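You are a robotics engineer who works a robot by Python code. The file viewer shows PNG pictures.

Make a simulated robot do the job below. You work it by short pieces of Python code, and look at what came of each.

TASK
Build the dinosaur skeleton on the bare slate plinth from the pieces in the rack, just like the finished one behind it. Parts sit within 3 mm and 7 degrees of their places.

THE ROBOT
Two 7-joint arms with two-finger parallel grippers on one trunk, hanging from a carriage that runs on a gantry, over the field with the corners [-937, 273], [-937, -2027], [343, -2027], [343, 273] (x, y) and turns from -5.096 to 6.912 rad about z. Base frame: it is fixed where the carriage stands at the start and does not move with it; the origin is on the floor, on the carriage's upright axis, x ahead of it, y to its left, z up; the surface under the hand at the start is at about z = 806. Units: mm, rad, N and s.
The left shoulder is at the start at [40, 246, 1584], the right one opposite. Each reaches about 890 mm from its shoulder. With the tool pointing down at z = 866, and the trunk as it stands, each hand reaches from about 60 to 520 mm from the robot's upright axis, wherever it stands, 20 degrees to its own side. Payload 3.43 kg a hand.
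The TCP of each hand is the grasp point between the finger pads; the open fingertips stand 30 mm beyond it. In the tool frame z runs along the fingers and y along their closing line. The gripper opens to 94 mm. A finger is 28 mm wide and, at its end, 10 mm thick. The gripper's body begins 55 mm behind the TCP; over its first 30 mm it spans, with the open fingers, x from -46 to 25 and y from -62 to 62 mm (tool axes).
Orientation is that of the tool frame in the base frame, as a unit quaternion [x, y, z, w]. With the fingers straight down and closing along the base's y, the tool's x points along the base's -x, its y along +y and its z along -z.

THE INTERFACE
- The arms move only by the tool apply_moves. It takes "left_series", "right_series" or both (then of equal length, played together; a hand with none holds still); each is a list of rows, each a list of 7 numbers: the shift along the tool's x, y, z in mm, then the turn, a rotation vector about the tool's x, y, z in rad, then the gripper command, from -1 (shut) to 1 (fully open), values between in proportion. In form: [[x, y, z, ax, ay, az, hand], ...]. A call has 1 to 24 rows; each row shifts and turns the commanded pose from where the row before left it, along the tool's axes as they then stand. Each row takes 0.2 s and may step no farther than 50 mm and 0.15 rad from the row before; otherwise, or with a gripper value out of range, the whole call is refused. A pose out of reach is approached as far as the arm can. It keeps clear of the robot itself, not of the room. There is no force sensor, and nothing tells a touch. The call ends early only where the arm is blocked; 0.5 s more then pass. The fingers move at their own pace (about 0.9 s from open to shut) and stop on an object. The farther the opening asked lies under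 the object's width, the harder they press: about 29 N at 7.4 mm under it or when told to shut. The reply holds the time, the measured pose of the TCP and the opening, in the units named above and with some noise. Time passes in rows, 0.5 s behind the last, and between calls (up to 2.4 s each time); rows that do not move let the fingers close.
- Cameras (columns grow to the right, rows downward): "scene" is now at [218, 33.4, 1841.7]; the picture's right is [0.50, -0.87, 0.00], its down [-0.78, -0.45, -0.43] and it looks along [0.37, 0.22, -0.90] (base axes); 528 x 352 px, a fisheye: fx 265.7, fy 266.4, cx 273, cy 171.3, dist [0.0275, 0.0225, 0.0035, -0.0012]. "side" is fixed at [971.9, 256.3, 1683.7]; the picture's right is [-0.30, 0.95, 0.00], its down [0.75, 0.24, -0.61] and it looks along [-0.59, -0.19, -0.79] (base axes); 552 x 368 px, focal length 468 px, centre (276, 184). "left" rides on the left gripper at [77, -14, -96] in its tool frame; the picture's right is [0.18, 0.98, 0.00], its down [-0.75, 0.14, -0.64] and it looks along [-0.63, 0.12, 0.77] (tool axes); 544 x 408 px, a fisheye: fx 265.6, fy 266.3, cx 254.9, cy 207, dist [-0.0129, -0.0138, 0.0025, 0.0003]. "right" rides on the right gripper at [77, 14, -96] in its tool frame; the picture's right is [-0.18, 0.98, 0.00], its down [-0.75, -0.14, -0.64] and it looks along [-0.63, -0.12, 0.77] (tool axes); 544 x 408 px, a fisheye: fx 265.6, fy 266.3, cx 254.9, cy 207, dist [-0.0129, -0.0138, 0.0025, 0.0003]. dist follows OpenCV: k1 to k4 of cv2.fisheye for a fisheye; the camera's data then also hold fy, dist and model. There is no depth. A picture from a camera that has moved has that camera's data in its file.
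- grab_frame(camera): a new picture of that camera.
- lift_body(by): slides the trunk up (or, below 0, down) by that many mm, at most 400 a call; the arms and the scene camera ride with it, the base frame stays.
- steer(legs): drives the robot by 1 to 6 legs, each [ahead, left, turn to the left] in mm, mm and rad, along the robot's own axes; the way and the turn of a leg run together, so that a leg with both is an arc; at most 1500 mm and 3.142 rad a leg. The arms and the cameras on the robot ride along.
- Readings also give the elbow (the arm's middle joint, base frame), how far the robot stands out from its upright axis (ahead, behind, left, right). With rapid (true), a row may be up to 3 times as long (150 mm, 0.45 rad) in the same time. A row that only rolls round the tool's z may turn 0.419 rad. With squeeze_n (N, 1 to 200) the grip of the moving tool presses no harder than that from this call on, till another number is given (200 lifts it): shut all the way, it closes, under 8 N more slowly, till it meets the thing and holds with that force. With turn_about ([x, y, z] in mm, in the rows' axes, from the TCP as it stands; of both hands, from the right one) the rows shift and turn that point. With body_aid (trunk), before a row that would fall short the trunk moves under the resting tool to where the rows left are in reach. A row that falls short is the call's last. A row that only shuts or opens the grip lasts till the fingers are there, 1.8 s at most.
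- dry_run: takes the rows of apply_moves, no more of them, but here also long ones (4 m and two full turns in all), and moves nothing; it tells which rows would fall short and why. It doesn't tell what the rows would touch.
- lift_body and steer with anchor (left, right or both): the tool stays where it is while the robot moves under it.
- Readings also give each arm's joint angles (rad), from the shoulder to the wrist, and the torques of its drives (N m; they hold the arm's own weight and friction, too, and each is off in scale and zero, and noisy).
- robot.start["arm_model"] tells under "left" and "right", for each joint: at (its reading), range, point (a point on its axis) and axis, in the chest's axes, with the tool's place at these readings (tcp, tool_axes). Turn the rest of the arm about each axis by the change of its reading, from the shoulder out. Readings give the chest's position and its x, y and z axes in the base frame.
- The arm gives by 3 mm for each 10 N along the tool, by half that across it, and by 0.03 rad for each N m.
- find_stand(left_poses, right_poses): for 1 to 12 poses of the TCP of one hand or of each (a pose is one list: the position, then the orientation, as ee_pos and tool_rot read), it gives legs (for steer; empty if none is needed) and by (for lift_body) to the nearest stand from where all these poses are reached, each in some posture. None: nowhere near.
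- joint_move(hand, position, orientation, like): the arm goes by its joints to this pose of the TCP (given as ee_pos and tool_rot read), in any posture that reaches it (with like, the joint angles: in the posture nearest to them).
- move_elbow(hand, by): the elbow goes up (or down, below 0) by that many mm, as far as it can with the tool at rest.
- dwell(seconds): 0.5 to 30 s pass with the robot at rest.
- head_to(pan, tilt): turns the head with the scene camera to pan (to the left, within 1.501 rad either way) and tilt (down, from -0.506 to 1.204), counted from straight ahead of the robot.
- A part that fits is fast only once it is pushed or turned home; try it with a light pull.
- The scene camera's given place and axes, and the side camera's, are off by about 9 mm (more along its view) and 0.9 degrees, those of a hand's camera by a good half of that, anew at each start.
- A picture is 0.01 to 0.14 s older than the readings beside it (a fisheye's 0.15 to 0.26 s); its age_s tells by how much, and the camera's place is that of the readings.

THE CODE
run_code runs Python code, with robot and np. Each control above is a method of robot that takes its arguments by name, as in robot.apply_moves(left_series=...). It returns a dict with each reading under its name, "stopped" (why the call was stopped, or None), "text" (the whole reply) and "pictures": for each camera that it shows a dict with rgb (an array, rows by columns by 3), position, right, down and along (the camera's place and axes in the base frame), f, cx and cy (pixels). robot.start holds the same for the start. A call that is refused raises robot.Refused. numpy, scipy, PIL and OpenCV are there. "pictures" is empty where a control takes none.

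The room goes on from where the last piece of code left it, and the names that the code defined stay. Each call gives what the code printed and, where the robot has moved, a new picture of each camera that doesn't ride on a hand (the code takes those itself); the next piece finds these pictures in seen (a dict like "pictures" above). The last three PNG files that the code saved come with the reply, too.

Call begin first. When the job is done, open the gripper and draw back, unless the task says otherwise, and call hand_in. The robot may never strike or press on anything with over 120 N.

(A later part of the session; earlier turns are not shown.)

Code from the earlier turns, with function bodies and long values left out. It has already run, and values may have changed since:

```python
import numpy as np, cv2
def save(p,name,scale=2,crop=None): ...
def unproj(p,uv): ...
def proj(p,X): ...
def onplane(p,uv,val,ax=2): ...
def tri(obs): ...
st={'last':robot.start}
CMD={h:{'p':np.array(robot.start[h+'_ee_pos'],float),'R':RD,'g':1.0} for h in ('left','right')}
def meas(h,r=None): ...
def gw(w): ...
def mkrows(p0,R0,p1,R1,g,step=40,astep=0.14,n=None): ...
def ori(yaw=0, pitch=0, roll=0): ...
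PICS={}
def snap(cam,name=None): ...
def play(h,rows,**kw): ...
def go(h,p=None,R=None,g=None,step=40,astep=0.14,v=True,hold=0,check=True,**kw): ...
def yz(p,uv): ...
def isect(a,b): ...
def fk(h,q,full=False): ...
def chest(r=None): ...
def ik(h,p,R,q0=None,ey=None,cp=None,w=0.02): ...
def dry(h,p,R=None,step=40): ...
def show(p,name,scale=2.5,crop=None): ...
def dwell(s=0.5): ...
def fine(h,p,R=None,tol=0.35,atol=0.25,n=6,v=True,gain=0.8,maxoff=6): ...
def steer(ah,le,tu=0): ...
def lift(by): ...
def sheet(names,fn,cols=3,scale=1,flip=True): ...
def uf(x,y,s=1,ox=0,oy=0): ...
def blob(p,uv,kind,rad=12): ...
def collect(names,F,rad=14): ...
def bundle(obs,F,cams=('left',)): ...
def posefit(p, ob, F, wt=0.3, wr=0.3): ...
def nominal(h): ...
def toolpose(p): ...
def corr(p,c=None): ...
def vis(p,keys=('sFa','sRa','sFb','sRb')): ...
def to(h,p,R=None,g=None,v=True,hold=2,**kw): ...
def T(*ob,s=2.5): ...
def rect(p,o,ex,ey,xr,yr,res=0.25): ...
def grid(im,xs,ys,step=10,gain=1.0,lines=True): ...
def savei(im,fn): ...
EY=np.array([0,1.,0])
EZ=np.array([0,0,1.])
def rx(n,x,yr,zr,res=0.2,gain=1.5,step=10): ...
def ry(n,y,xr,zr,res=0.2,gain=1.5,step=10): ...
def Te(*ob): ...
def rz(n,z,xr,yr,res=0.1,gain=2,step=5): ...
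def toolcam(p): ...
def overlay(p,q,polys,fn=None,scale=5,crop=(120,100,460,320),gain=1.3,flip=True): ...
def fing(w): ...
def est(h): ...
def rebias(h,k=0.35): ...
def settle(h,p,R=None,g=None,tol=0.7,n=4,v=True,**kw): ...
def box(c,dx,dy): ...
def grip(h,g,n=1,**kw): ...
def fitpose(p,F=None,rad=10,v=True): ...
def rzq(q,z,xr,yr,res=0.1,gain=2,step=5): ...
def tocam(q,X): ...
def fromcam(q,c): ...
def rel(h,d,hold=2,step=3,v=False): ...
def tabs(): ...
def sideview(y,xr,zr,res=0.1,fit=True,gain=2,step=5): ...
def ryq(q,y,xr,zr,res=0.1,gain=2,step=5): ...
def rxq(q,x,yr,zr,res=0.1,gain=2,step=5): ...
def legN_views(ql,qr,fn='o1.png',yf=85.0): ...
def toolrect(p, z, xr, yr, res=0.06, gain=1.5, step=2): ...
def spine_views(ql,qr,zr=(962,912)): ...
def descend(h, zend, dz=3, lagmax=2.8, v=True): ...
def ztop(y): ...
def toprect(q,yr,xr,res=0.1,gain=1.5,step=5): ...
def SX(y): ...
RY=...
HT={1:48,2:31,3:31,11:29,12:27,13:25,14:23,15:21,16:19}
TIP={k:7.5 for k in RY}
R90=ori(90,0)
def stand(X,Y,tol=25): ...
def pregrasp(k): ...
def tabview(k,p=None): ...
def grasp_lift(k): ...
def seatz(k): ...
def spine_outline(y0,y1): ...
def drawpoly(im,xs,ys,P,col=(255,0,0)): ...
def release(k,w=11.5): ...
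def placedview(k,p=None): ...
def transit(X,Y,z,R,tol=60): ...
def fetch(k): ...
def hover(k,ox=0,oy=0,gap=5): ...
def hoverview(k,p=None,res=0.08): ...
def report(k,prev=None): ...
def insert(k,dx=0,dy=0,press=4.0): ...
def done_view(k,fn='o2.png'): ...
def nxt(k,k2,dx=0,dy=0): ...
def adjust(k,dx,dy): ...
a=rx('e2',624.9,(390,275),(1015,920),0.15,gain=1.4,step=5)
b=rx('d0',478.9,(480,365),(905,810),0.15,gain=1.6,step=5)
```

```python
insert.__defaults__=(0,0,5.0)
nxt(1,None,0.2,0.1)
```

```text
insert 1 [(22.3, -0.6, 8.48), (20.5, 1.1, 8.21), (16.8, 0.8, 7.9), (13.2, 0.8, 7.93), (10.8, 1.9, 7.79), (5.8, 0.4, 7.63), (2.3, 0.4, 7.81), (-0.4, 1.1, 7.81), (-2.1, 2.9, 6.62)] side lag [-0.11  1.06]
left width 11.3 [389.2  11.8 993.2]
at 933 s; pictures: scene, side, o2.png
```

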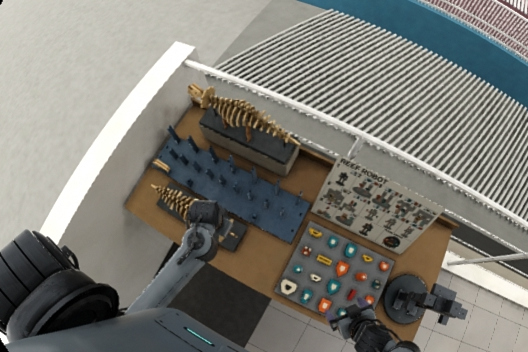

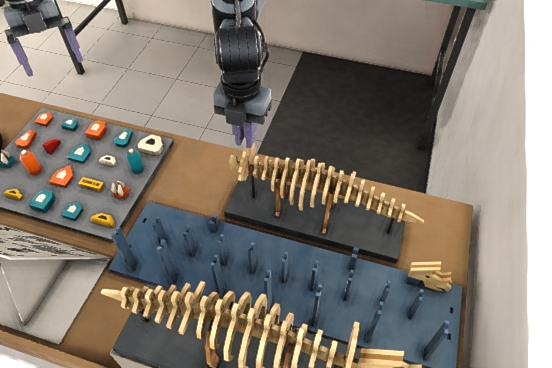

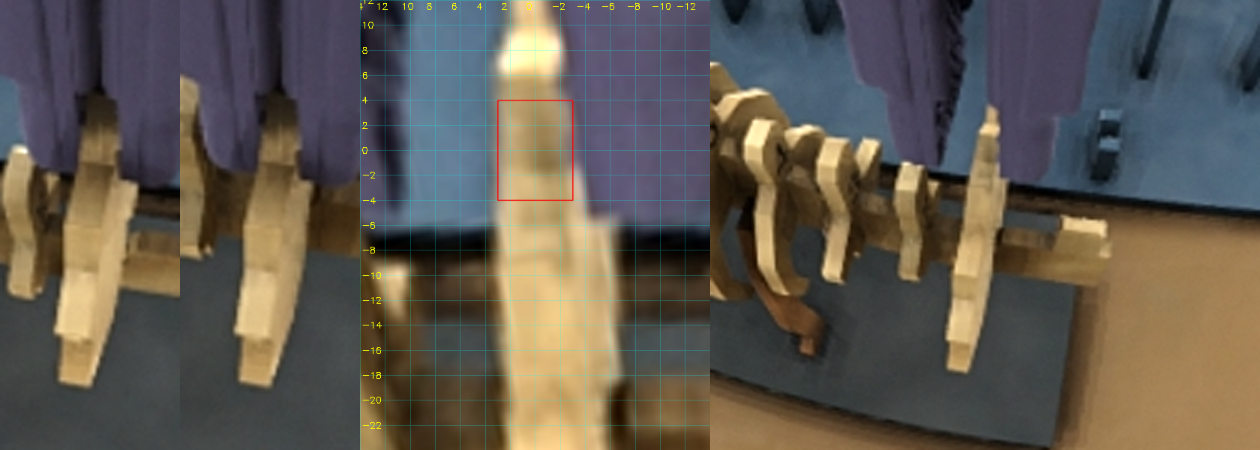

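```python
transit(150,100,1060,R90)
to('left',[487.8,397.5,1000],R90,g=gw(38),v=False); rebias('left',0.5)
p0=settle('left',[487.8,397.5,945],R90,step=15,n=2); PICS['sk0']=p0
p=settle('left',[487.8,397.5,869.5],R90,step=10,n=3); PICS['sk1']=p
Psk=toolpose(p)[0]; print(Psk,st['last']['stands out'])
a=toolrect(p,Psk[2]-870.3,(-10,40),(22,-22),0.07)
savei(np.hstack([a[:700],overlay(p,corr(p),[],crop=(180,150,400,370),scale=700/220)[:700]]),'o1.png')
```

```text
chest [ 147.4  101.1 1615.5] [ 1. -0.  0.] [153.5, 103.2, -0.0]
left settled 1 [487.2  397.19 944.77] err [-0.6  -0.31 -0.23] [-0.22  0.09  0.16] w 38.1 t 943.7
left settled 1 [487.56 397.36 868.82] err [-0.24 -0.14 -0.68] [ 0.24  0.23 -0.33] w 38.1 t 946.5
[487.59 397.37 868.88] [395.0, 94.0, 347.0, 616.0]
at 947 s; pictures: scene, side, o1.png
```

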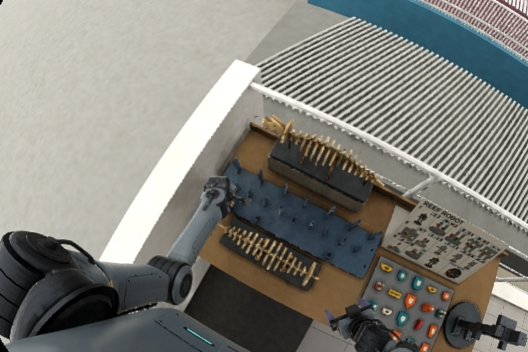

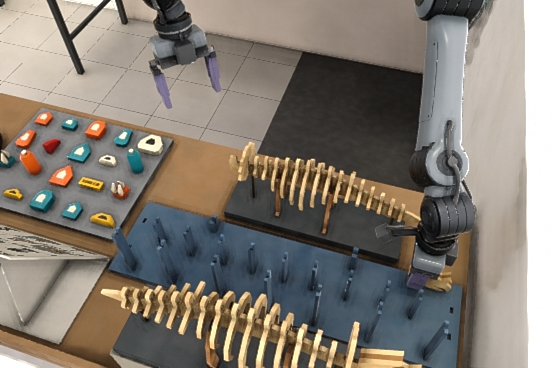

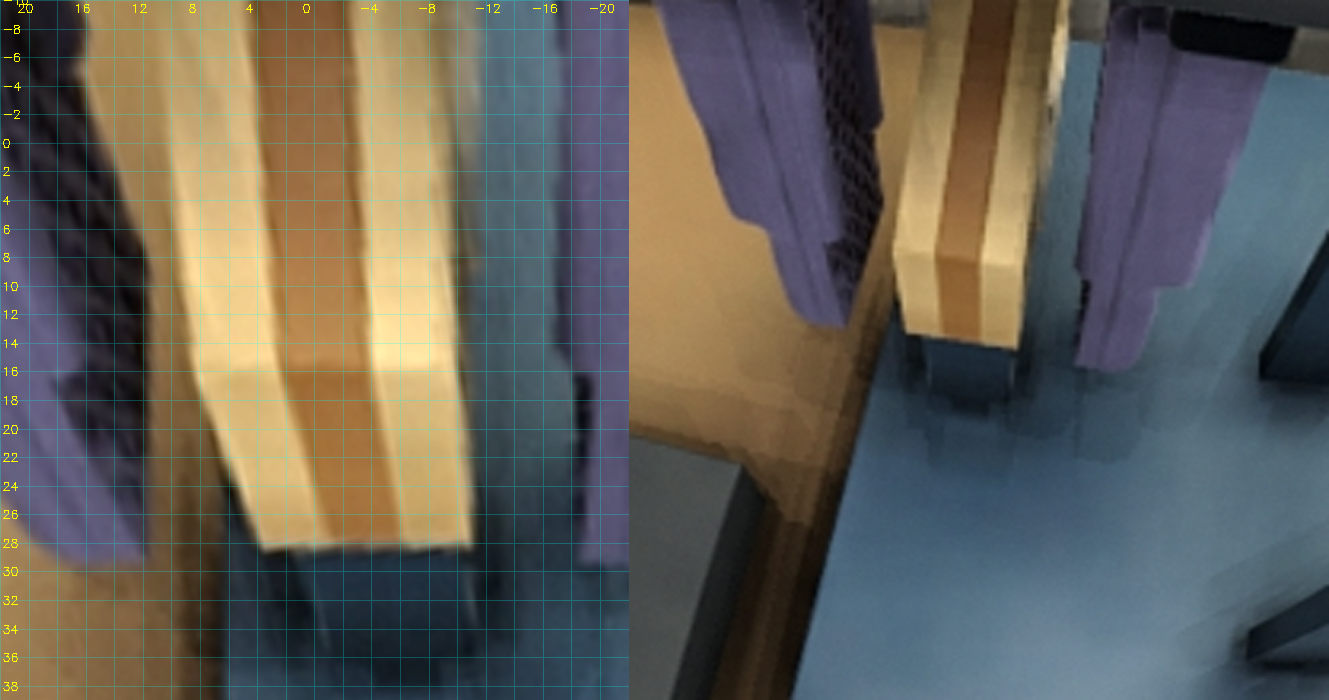

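```python
rel('left',[0.5,0,0],hold=1)
grip('left',-1); pg=snap('left','sk_g'); Psk=toolpose(pg)[0]; print(Psk)
rel('left',[0,0,8],step=3,v=True); rel('left',[0,0,16],step=4,v=True)
rel('left',[0,0,40],step=10); rel('left',[0,-20,20],step=10); pu=snap('left','sk_u')
to('left',[487.8,440,1000],R90,step=15,v=False); pu2=snap('left','sk_u2')
a=np.hstack([toolrect(x,Psk[2]-870.3,(5,35),(14,-14),0.06) for x in (pg,pu)])
savei(np.hstack([a[:500],rzq(corr(pu2),862,(503,473),(415,380),0.06,3,2)[:500]]),'o1.png'); show(pu2,'o2.png',2)
```

```text
left width 22.1 [488.5 397.9 868.2]
[487.94 398.23 868.69]
left at [488.2 397.7 877. ] err [-0.02  0.25 -0.26] rot err deg [ 0.52 -0.45 -0.26] w 22.1 t 949.4
left at [489.1 396.1 892.6] err [ 0.88 -1.35 -0.66] rot err deg [ 0.43 -0.21 -0.17] w 22.1 t 950.7
at 955 s; pictures: scene, side, o1.png, o2.png
```

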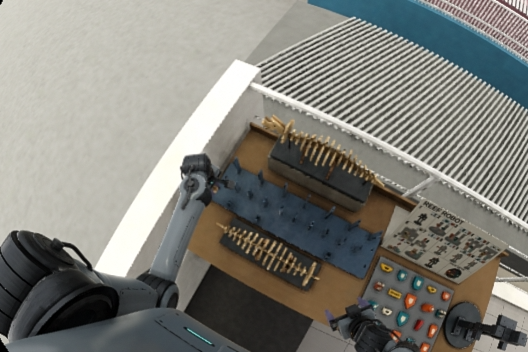

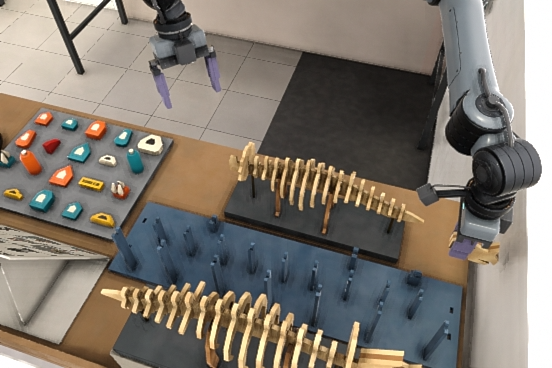

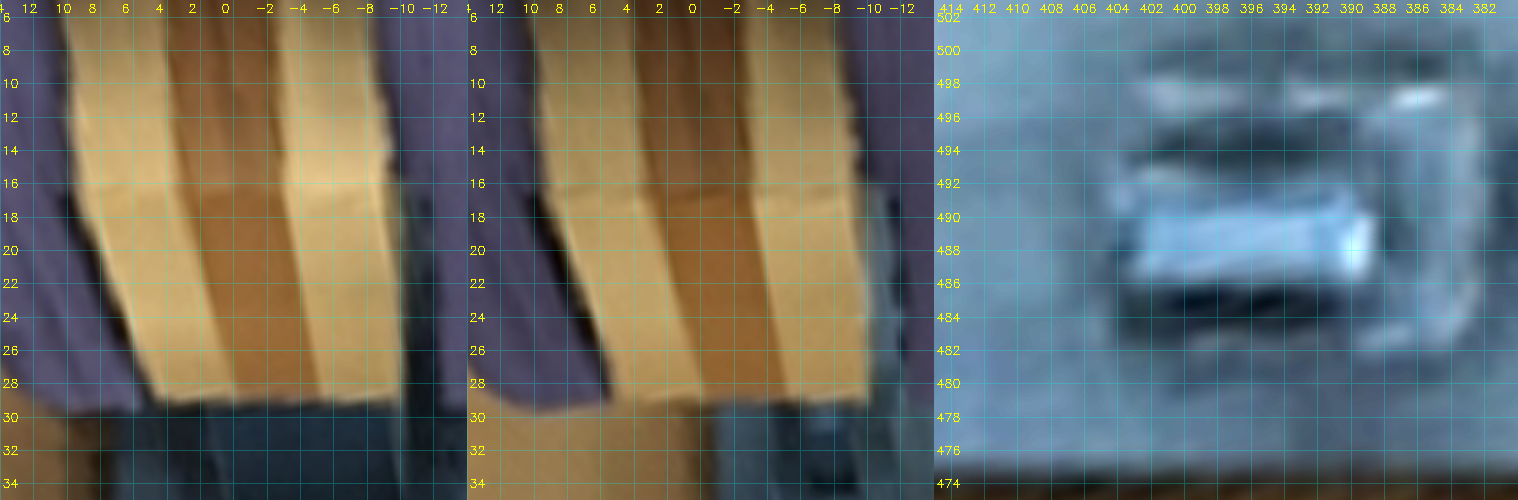

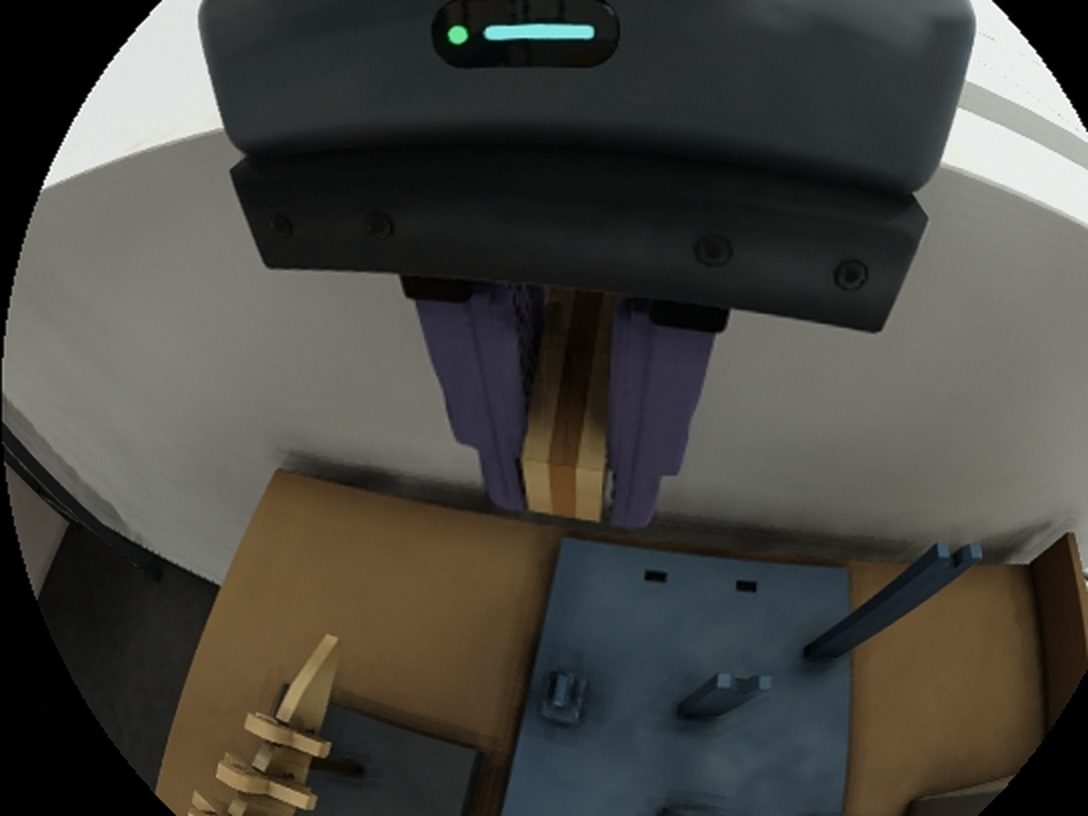

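```python
import inspect
print(CMD['left'])
print(chest())
```

```text
{'p': array([ 487.8,  440. , 1000. ]), 'R': Rotation.from_matrix(array([[-0., -1.,  0.],
                            [-1.,  0.,  0.],
                            [-0.,  0., -1.]])), 'g': -1}
(array([ 147.7,  100.1, 1616. ]), array([[ 1., -0.,  0.],
       [ 0.,  1.,  0.],
       [ 0., -0.,  1.]]))
at 955 s; pictures: none, as the robot has not moved
```

```python
to('left',[487.8,390,1020],R90,step=20)
to('left',[485,335,1060],R90,step=20)
p=snap('left','sk_a'); show(p,'o1.png',2)
print(st['last']['left_joints'] if 'left_joints' in st['last'] else [k for k in st['last']])
```

```text
left at [ 487.1  390.  1022.6] err [-0.7  0.   2.6] rot err deg [ 0.24  0.08 -0.32] w 22.1 t 956.0
left at [ 485.4  332.  1060.9] err [ 0.4 -3.   0.9] rot err deg [ 0.24  0.08 -0.16] w 22.1 t 957.3
['stopped', 'text', 't', 'left_ee_pos', 'left_tool_rot', 'left_width', 'left_joint angles', 'left_joint torques', 'left_elbow', 'right_ee_pos', 'right_tool_rot', 'right_width', 'right_joint angles', 'right_joint torques', 'right_elbow', "left joints allow a turn about the tool's z of", 'trunk travel left (down, up)', 'robot x, y, heading', 'stands out', 'chest position', 'chest axes', 'head pan, tilt', 'pictures', 'bad']
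at 957 s; pictures: scene, side, o1.png
```

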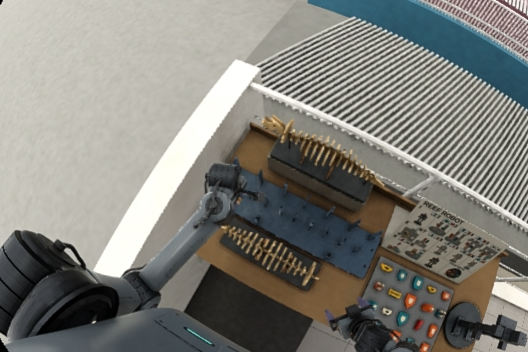

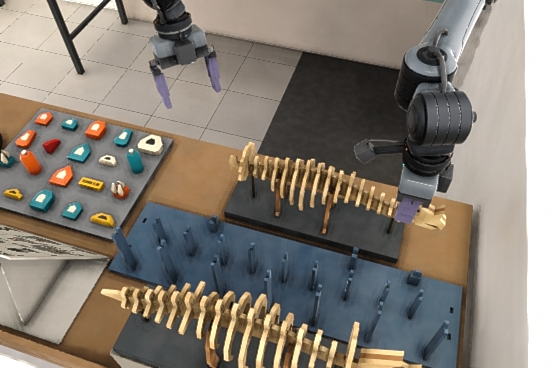

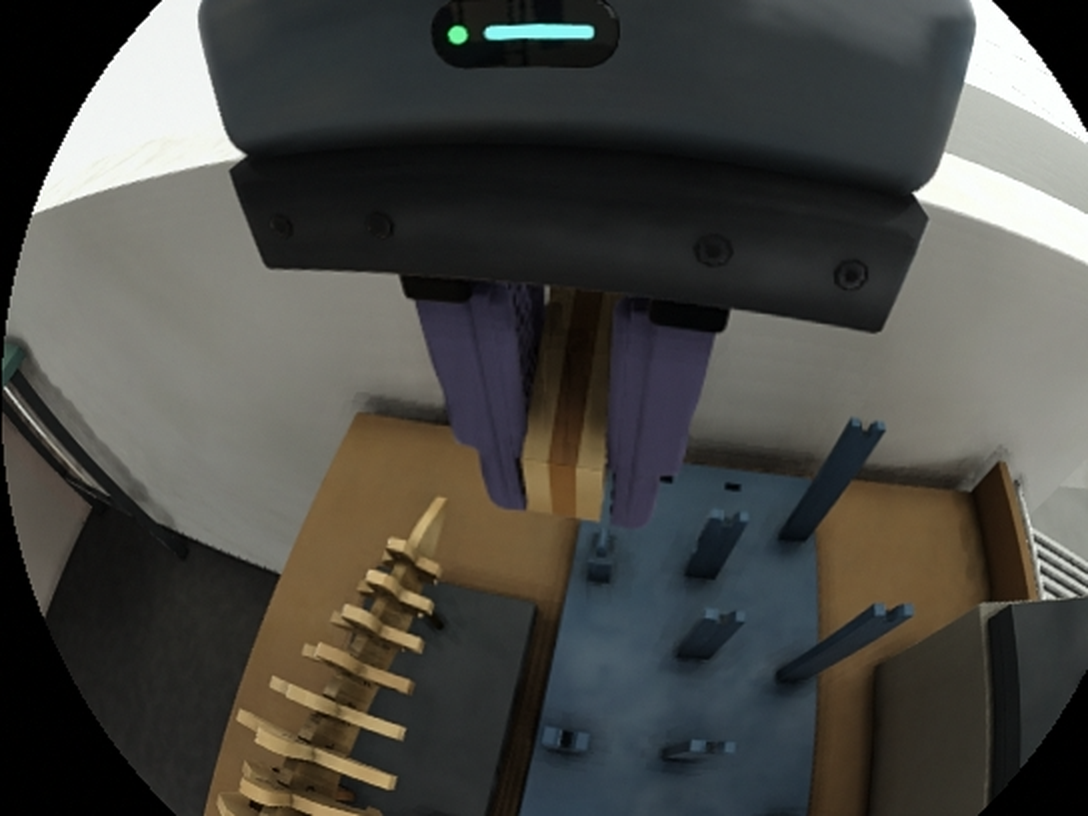

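```python
print(st['last']['left_joint angles'], st['last']["left joints allow a turn about the tool's z of"])
print(st['last']['right_ee_pos'])
RS=ori(-90.46,0)
print(robot.dry_run(left_series=[[0,0,0,0,0,1.575,-1],[0,0,0,0,0,1.575,-1]])['text'])
for X,Y in [(150,-220)]:
    pass
print(robot.find_stand(left_poses=[[389,-21,955,*RS.as_quat()],[389,-21,1060,*RS.as_quat()]])['text'])
```

```text
[-0.246, 0.059, -0.195, 1.827, 0.557, -1.58, 1.21] [5.76, -2.443]
[335.4, -121.2, 1071.9]
every row is in reach
legs: []
by: -100.0
at 957 s; pictures: scene, side
```

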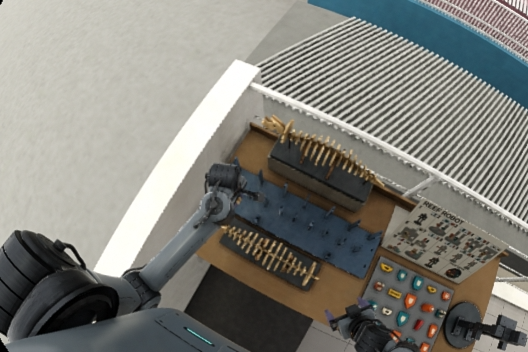

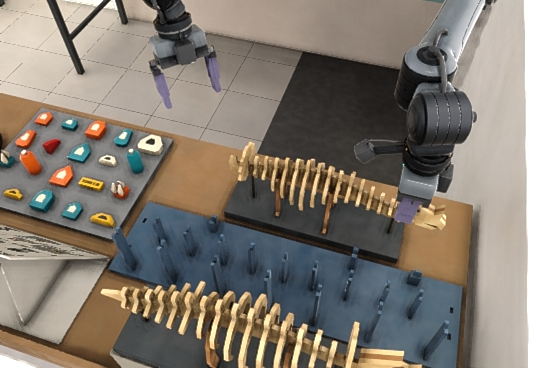

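```python
to('left',[485,335,1060],ori(0,0),astep=0.12,hold=0)
to('left',[485,335,1060],RS,astep=0.12)
stand(150,-220,tol=10)
print(est('left')[0], st['last']['left_width'])
p=snap('left','sk_b'); show(p,'o1.png',2)
```

```text
left at [ 482.7  334.4 1059.1] err [-2.3 -0.6 -0.9] rot err deg [ 0.34 -0.11  0.  ] w 22.1 t 960.5
left at [ 483.2  333.9 1059.6] err [-1.8 -1.1 -0.4] rot err deg [ 0.08 -0.41 -0.35] w 22.1 t 963.8
chest [ 149.4 -214.2 1614.2] [ 1. -0.  0.] [148.7, -216.8, 0.001]
[ 486.3    16.22 1060.34] 22.1
at 967 s; pictures: scene, side, o1.png
```

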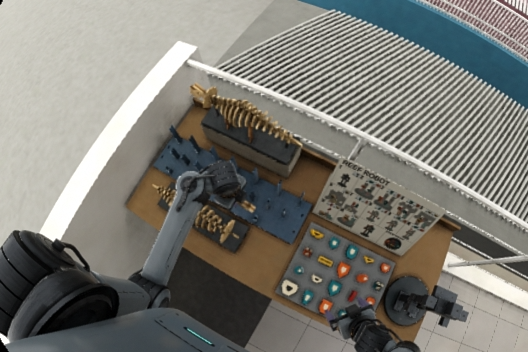

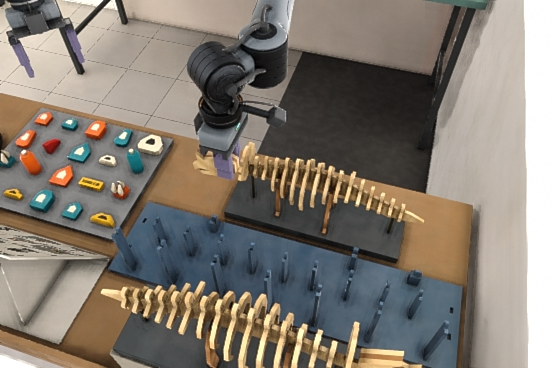

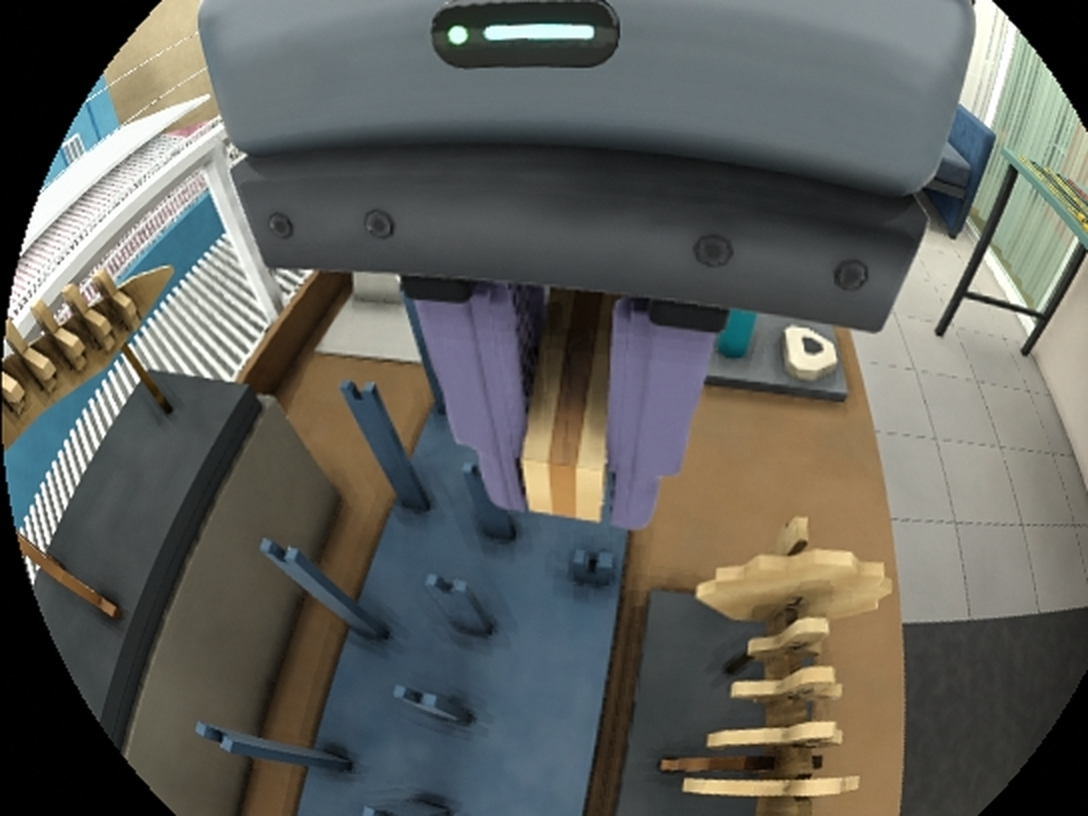

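```python
to('left',[389.1,-21,1050],RS,step=20); rebias('left',0.5)
pa=settle('left',[389.1,-21,1015],RS,step=12,n=3,tol=0.7); PICS['sk_c']=pa
pb=settle('left',[389.1,-21,990],RS,step=10,n=3,tol=0.7); PICS['sk_d']=pb
ten=lambda z:[[SX(-19.2)-3,-26.2,z],[SX(-19.2)+3,-26.2,z],[SX(-19.2)+3,-12.2,z],[SX(-19.2)-3,-12.2,z],[SX(-19.2)-3,-26.2,z]]
a=overlay(pa,corr(pa),[ten(949)],crop=(230,190,340,350),scale=6)
b=overlay(pb,corr(pb),[ten(949)],crop=(230,190,340,350),scale=6)
savei(np.hstack([a,b]),'o1.png')
show(pb,'o2.png',2)
```

```text
left at [ 389.3  -19.7 1050. ] err [0.2 1.3 0. ] rot err deg [ 0.08 -0.41 -0.35] w 22.1 t 969.1
left settled 1 [ 389.32  -21.18 1015.66] err [ 0.22 -0.18  0.66] [0.01 0.15 0.12] w 22.1 t 970.9
left settled 0 [388.86 -20.71 989.76] err [-0.24  0.29 -0.24] [0.01 0.1  0.15] w 22.1 t 972.0
at 972 s; pictures: scene, side, o1.png, o2.png
```

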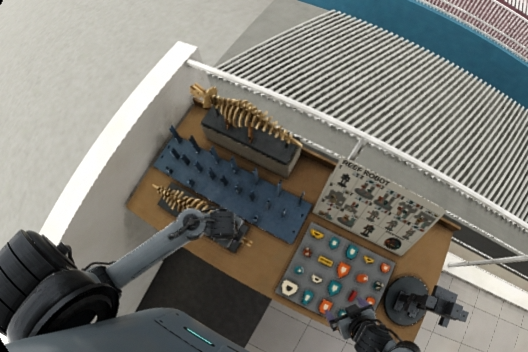

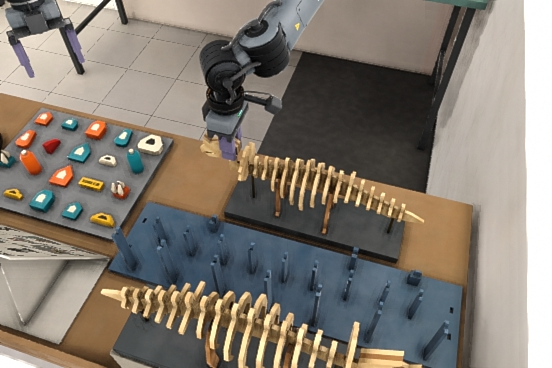

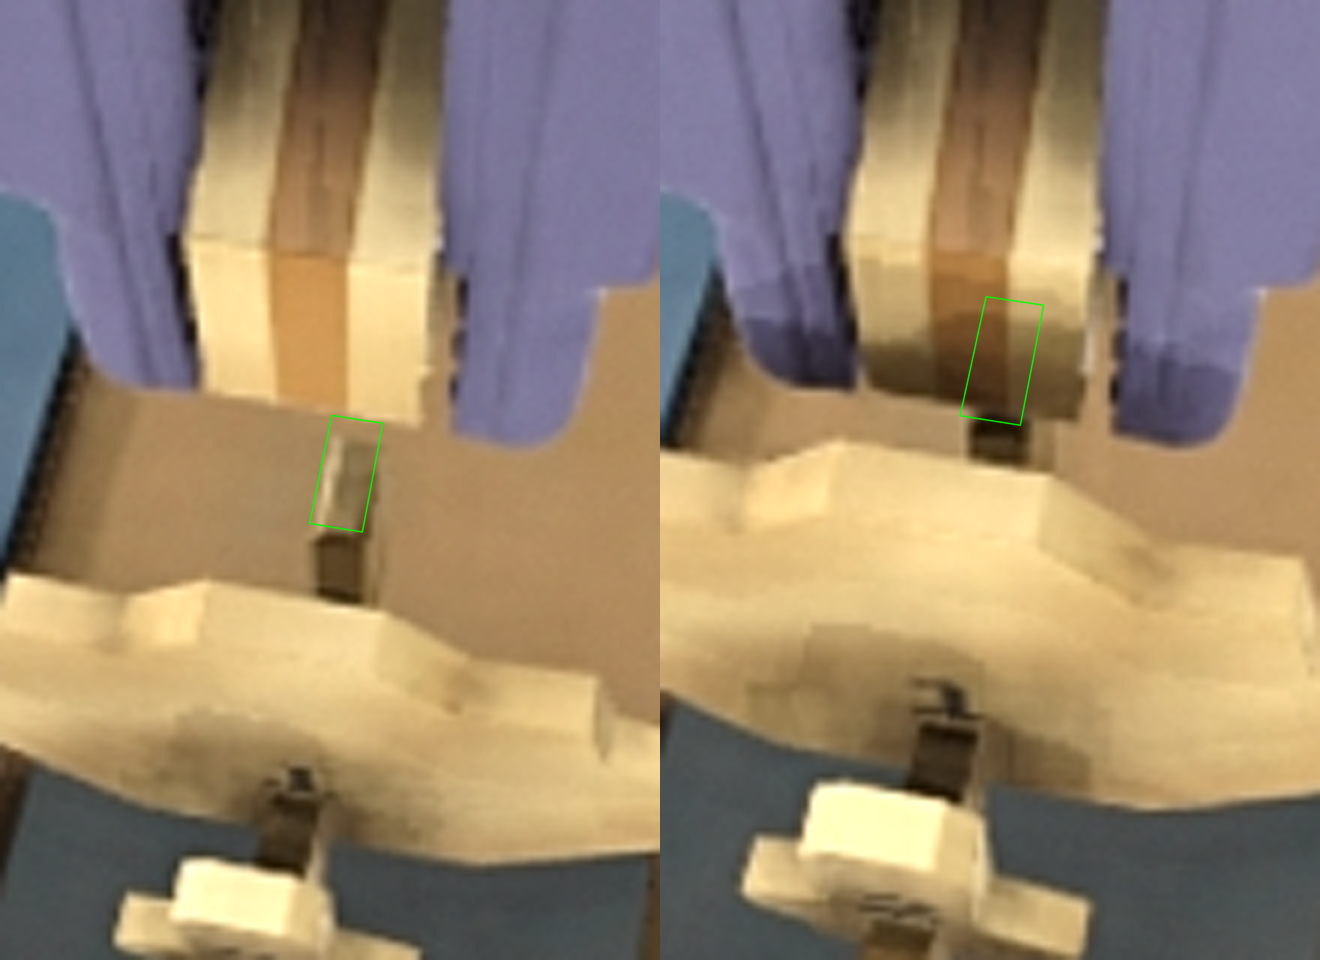

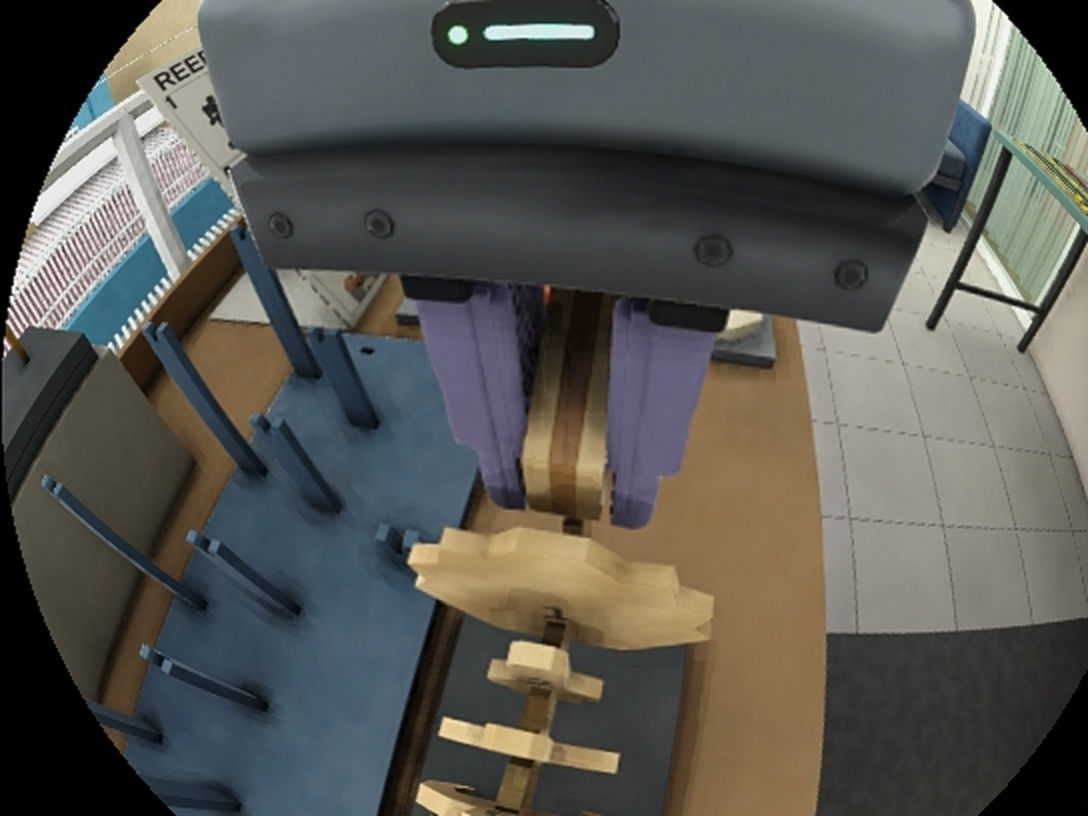

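```python
def toolx(p,x,yr,zr,res=0.05,gain=1.6,step=2): return grid(*rect(toolcam(p),[x,0,0],EY,EZ,yr,zr,res),step=step,gain=gain)
A=toolx(pb,16.4,(-12,12),(0,40),0.05)
B=toolx(pb,8.5,(-12,12),(30,70),0.05,gain=2.2)
C=toolx(pa,9.0,(-12,12),(55,95),0.05,gain=2.2)
savei(np.hstack([A,B,C]),'o1.png')
```

```text
at 972 s; pictures: o1.png
```

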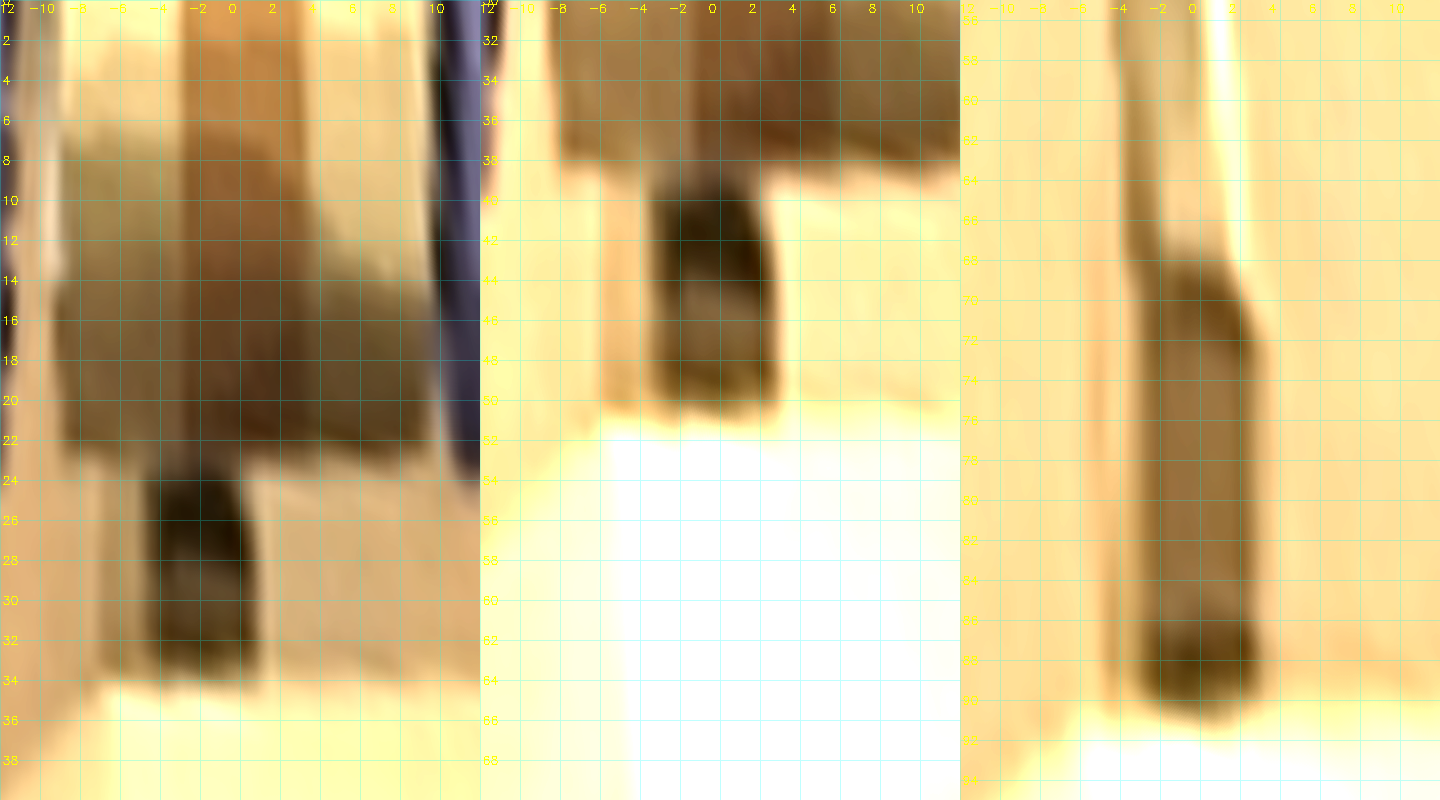

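```python
pc=settle('left',[388.7,-20.6,976],RS,step=5,n=3,tol=0.6); PICS['sk_e']=pc
A=toolx(pc,16.4,(-12,12),(0,40),0.05)
B=toolx(pc,8.5,(-12,12),(20,60),0.05,gain=2.2)
c=overlay(pc,corr(pc),[ten(947)],crop=(230,190,340,350),scale=5)
savei(np.hstack([A,B,c]),'o1.png')
print(st['last']['left_joint torques'])
```

```text
left settled 2 [388.49 -20.15 975.98] err [-0.21  0.45 -0.02] [ 0.03  0.01 -0.39] w 22.1 t 975.3
[2.76, 2.62, 1.98, 7.54, 0.01, -0.09, -0.05]
at 975 s; pictures: scene, side, o1.png
```

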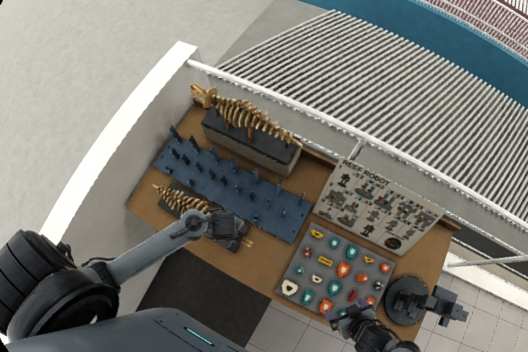

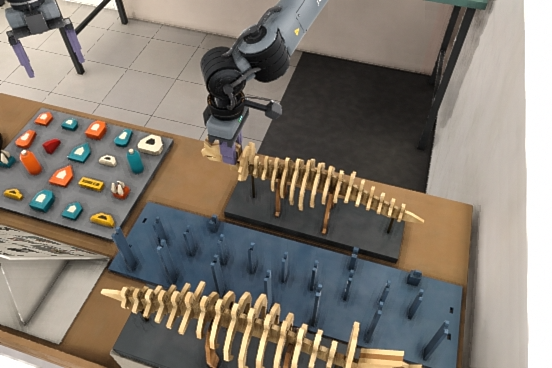

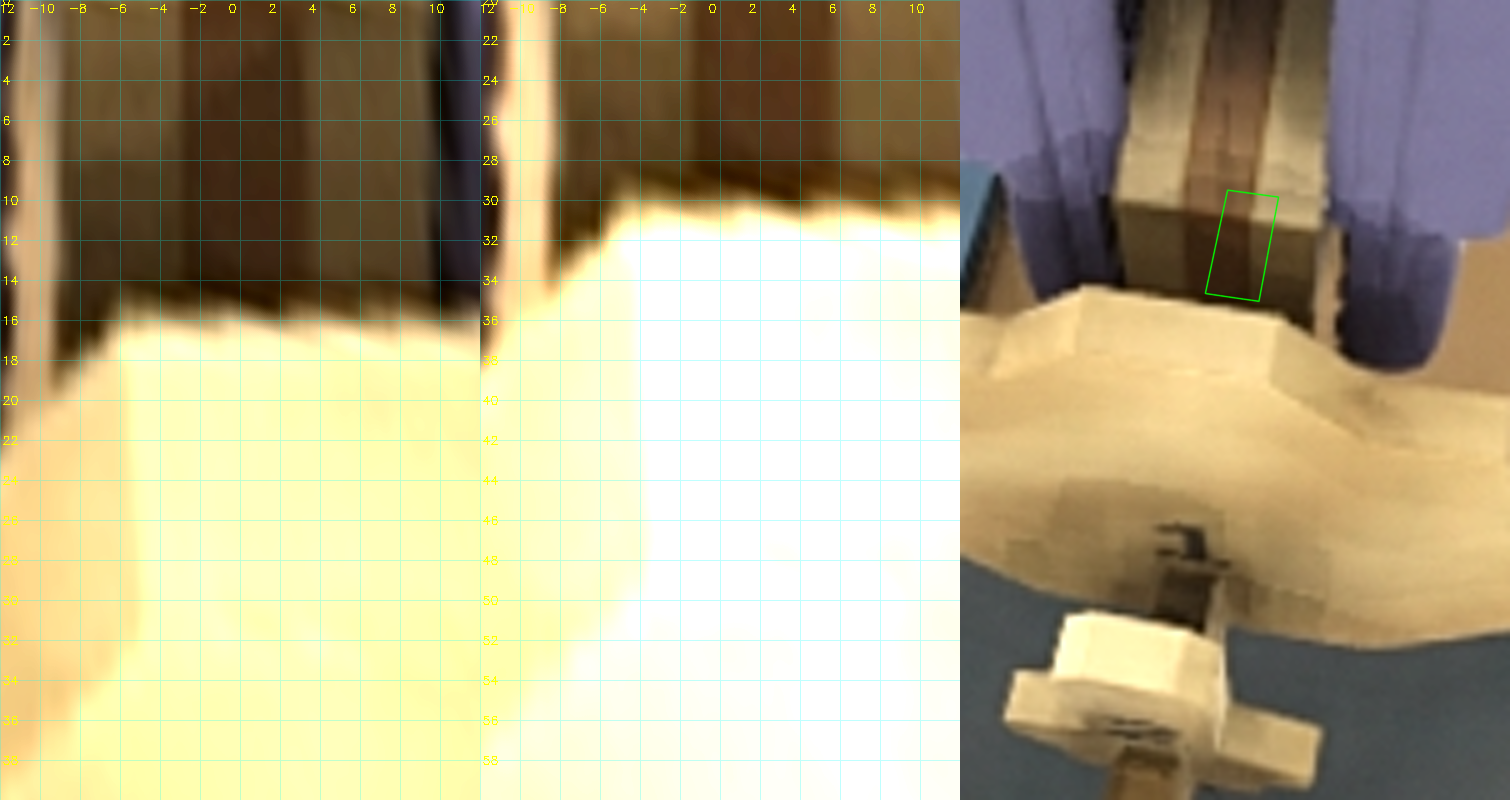

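```python
ok,e=descend('left',962,dz=2,lagmax=2.3)
print(ok,e,CMD['left']['p'])
p=snap('left','sk_f'); show(p,'o1.png',2)
```

```text
z 973.9 lag [-0.01  1.15 -0.08] T4 7.04
  z 973.4 lag [0.31 1.2  1.39] T4 6.59
  z 969.3 lag [ 0.29  0.37 -0.66] T4 7.73
  z 968.1 lag [-0.01 -0.22  0.08] T4 7.41
  z 966.5 lag [0.07 0.65 0.55] T4 7.86
  z 964.2 lag [ 0.14 -0.25  0.24] T4 7.22
  z 961.9 lag [-0.41  0.03 -0.14] T4 7.27
True [388.21 -20.41 961.86] [388.63 -20.44 962.  ]
at 980 s; pictures: scene, side, o1.png
```

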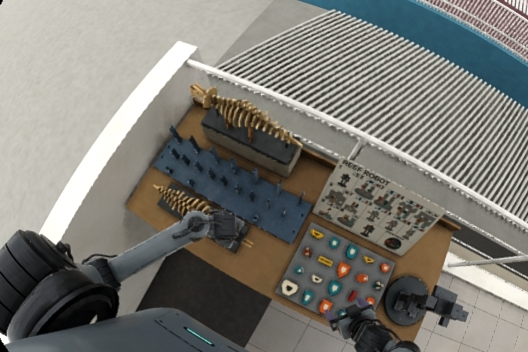

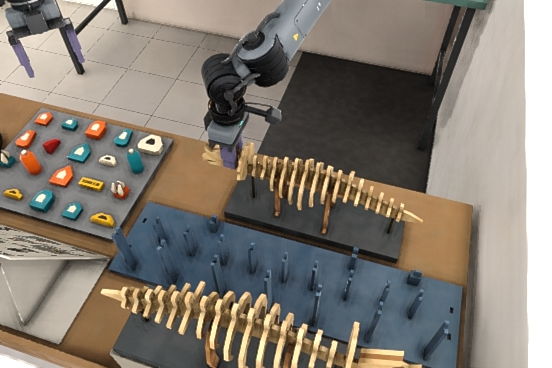

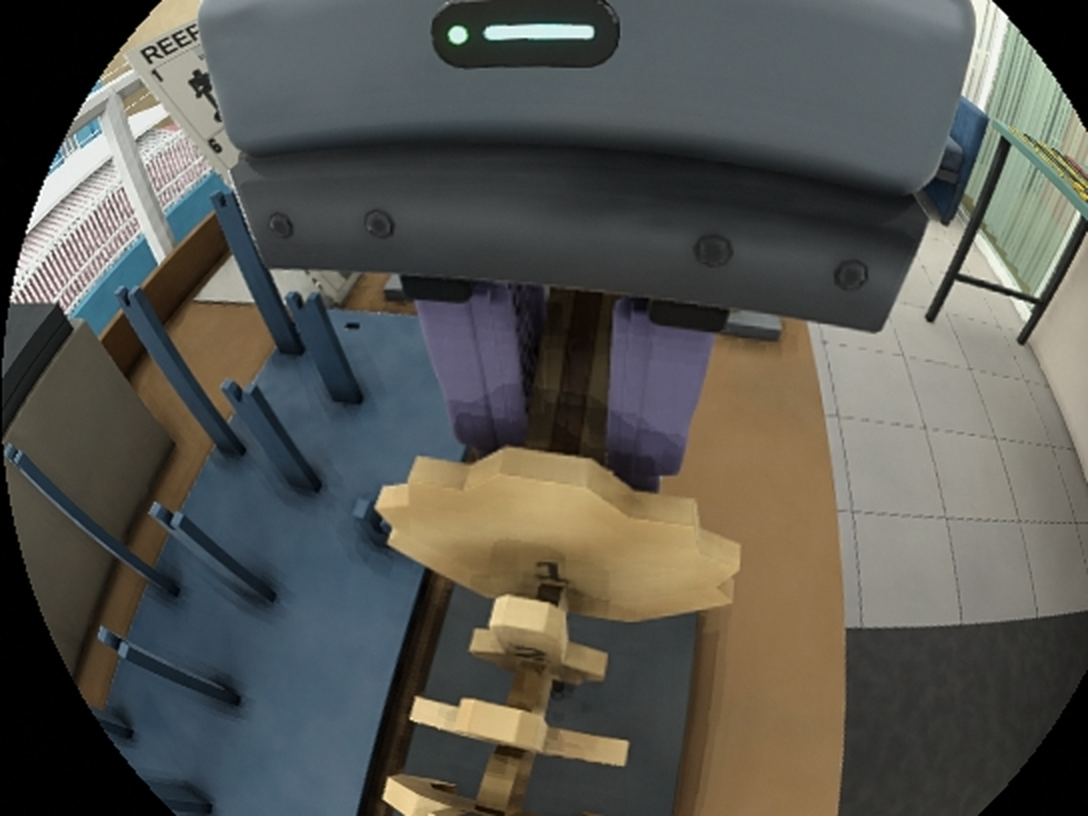

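```python
ok,e=descend('left',951.5,dz=1.5,lagmax=2.0)
print(ok,e,CMD['left']['p'])
p=snap('left','sk_g'); show(p,'o1.png',2)
```

```text
z 961.1 lag [-1.24 -1.27  0.56] T4 6.97
  z 960.2 lag [-0.53  0.07  1.22] T4 6.8
  z 958.8 lag [0.86 1.   1.31] T4 6.93
  z 958.2 lag [0.35 1.22 2.2 ] T4 6.2
False [388.98 -19.22 958.2 ] [388.63 -20.44 956.  ]
at 983 s; pictures: scene, side, o1.png
```

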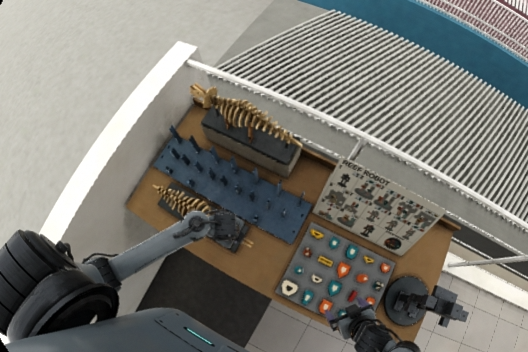

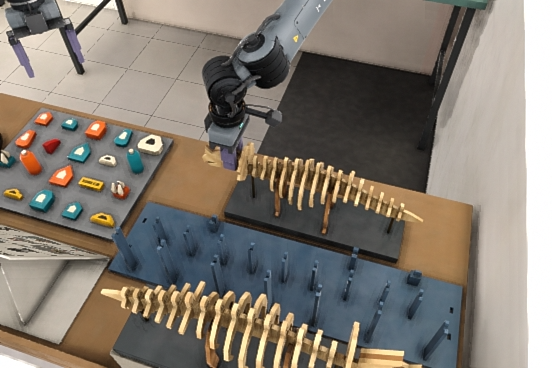

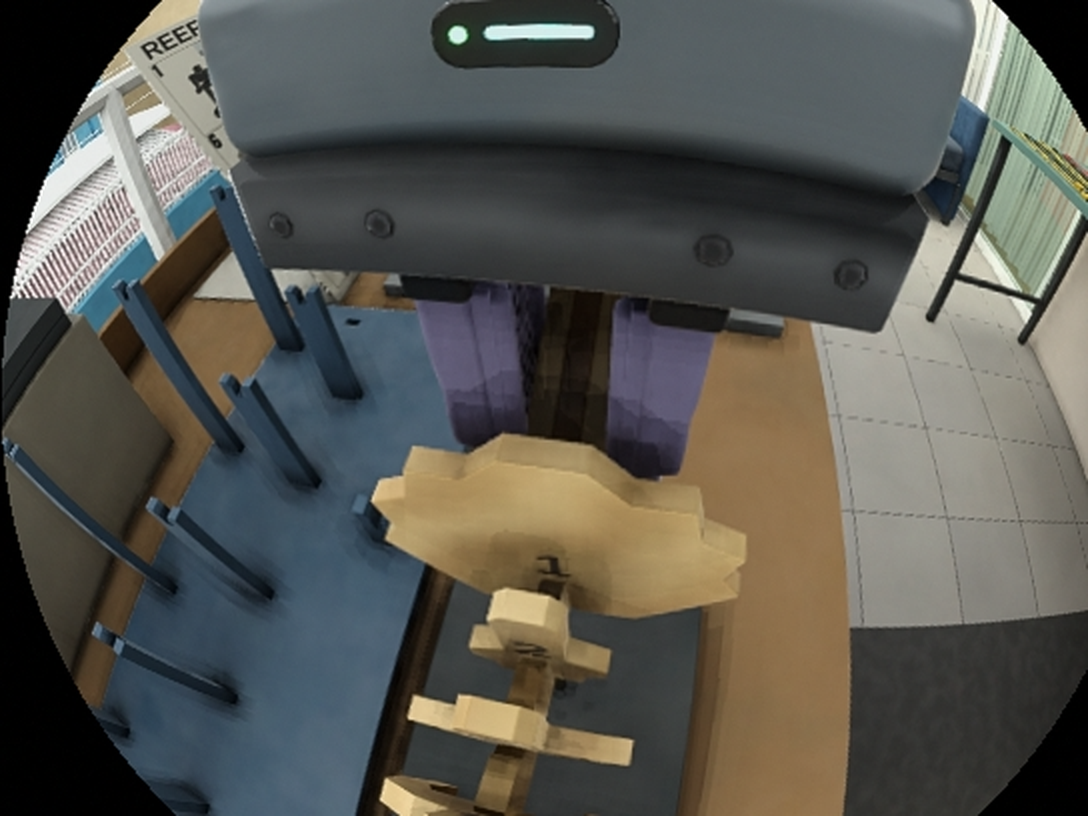

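```python
def multi(h,n=3):
    E=[est(h)[0] for i in range(n)]
    return np.mean(E,0)
print(multi('left'))
for i in range(2):
    rel('left',[0,0,-1.3],step=1.3,hold=2)
    e=multi('left'); print(e,e-CMD['left']['p'],st['last']['left_joint torques'])
    if e[2]-CMD['left']['p'][2]>2.8: break
p=snap('left','sk_h'); 
savei(np.hstack([overlay(PICS[n],corr(PICS[n]),[],crop=(170,140,390,408),scale=3) for n in ('sk_g','sk_h')]),'o1.png')
```

```text
[388.98 -19.22 958.2 ]
[388.69 -21.06 956.43] [ 0.06 -0.62  1.73] [2.25, 4.23, 2.47, 5.01, 0.3, -0.28, -0.02]
[388.36 -21.7  956.39] [-0.27 -1.26  2.99] [2.57, 4.05, 3.2, 4.92, 0.24, -0.35, -0.05]
at 985 s; pictures: scene, side, o1.png
```

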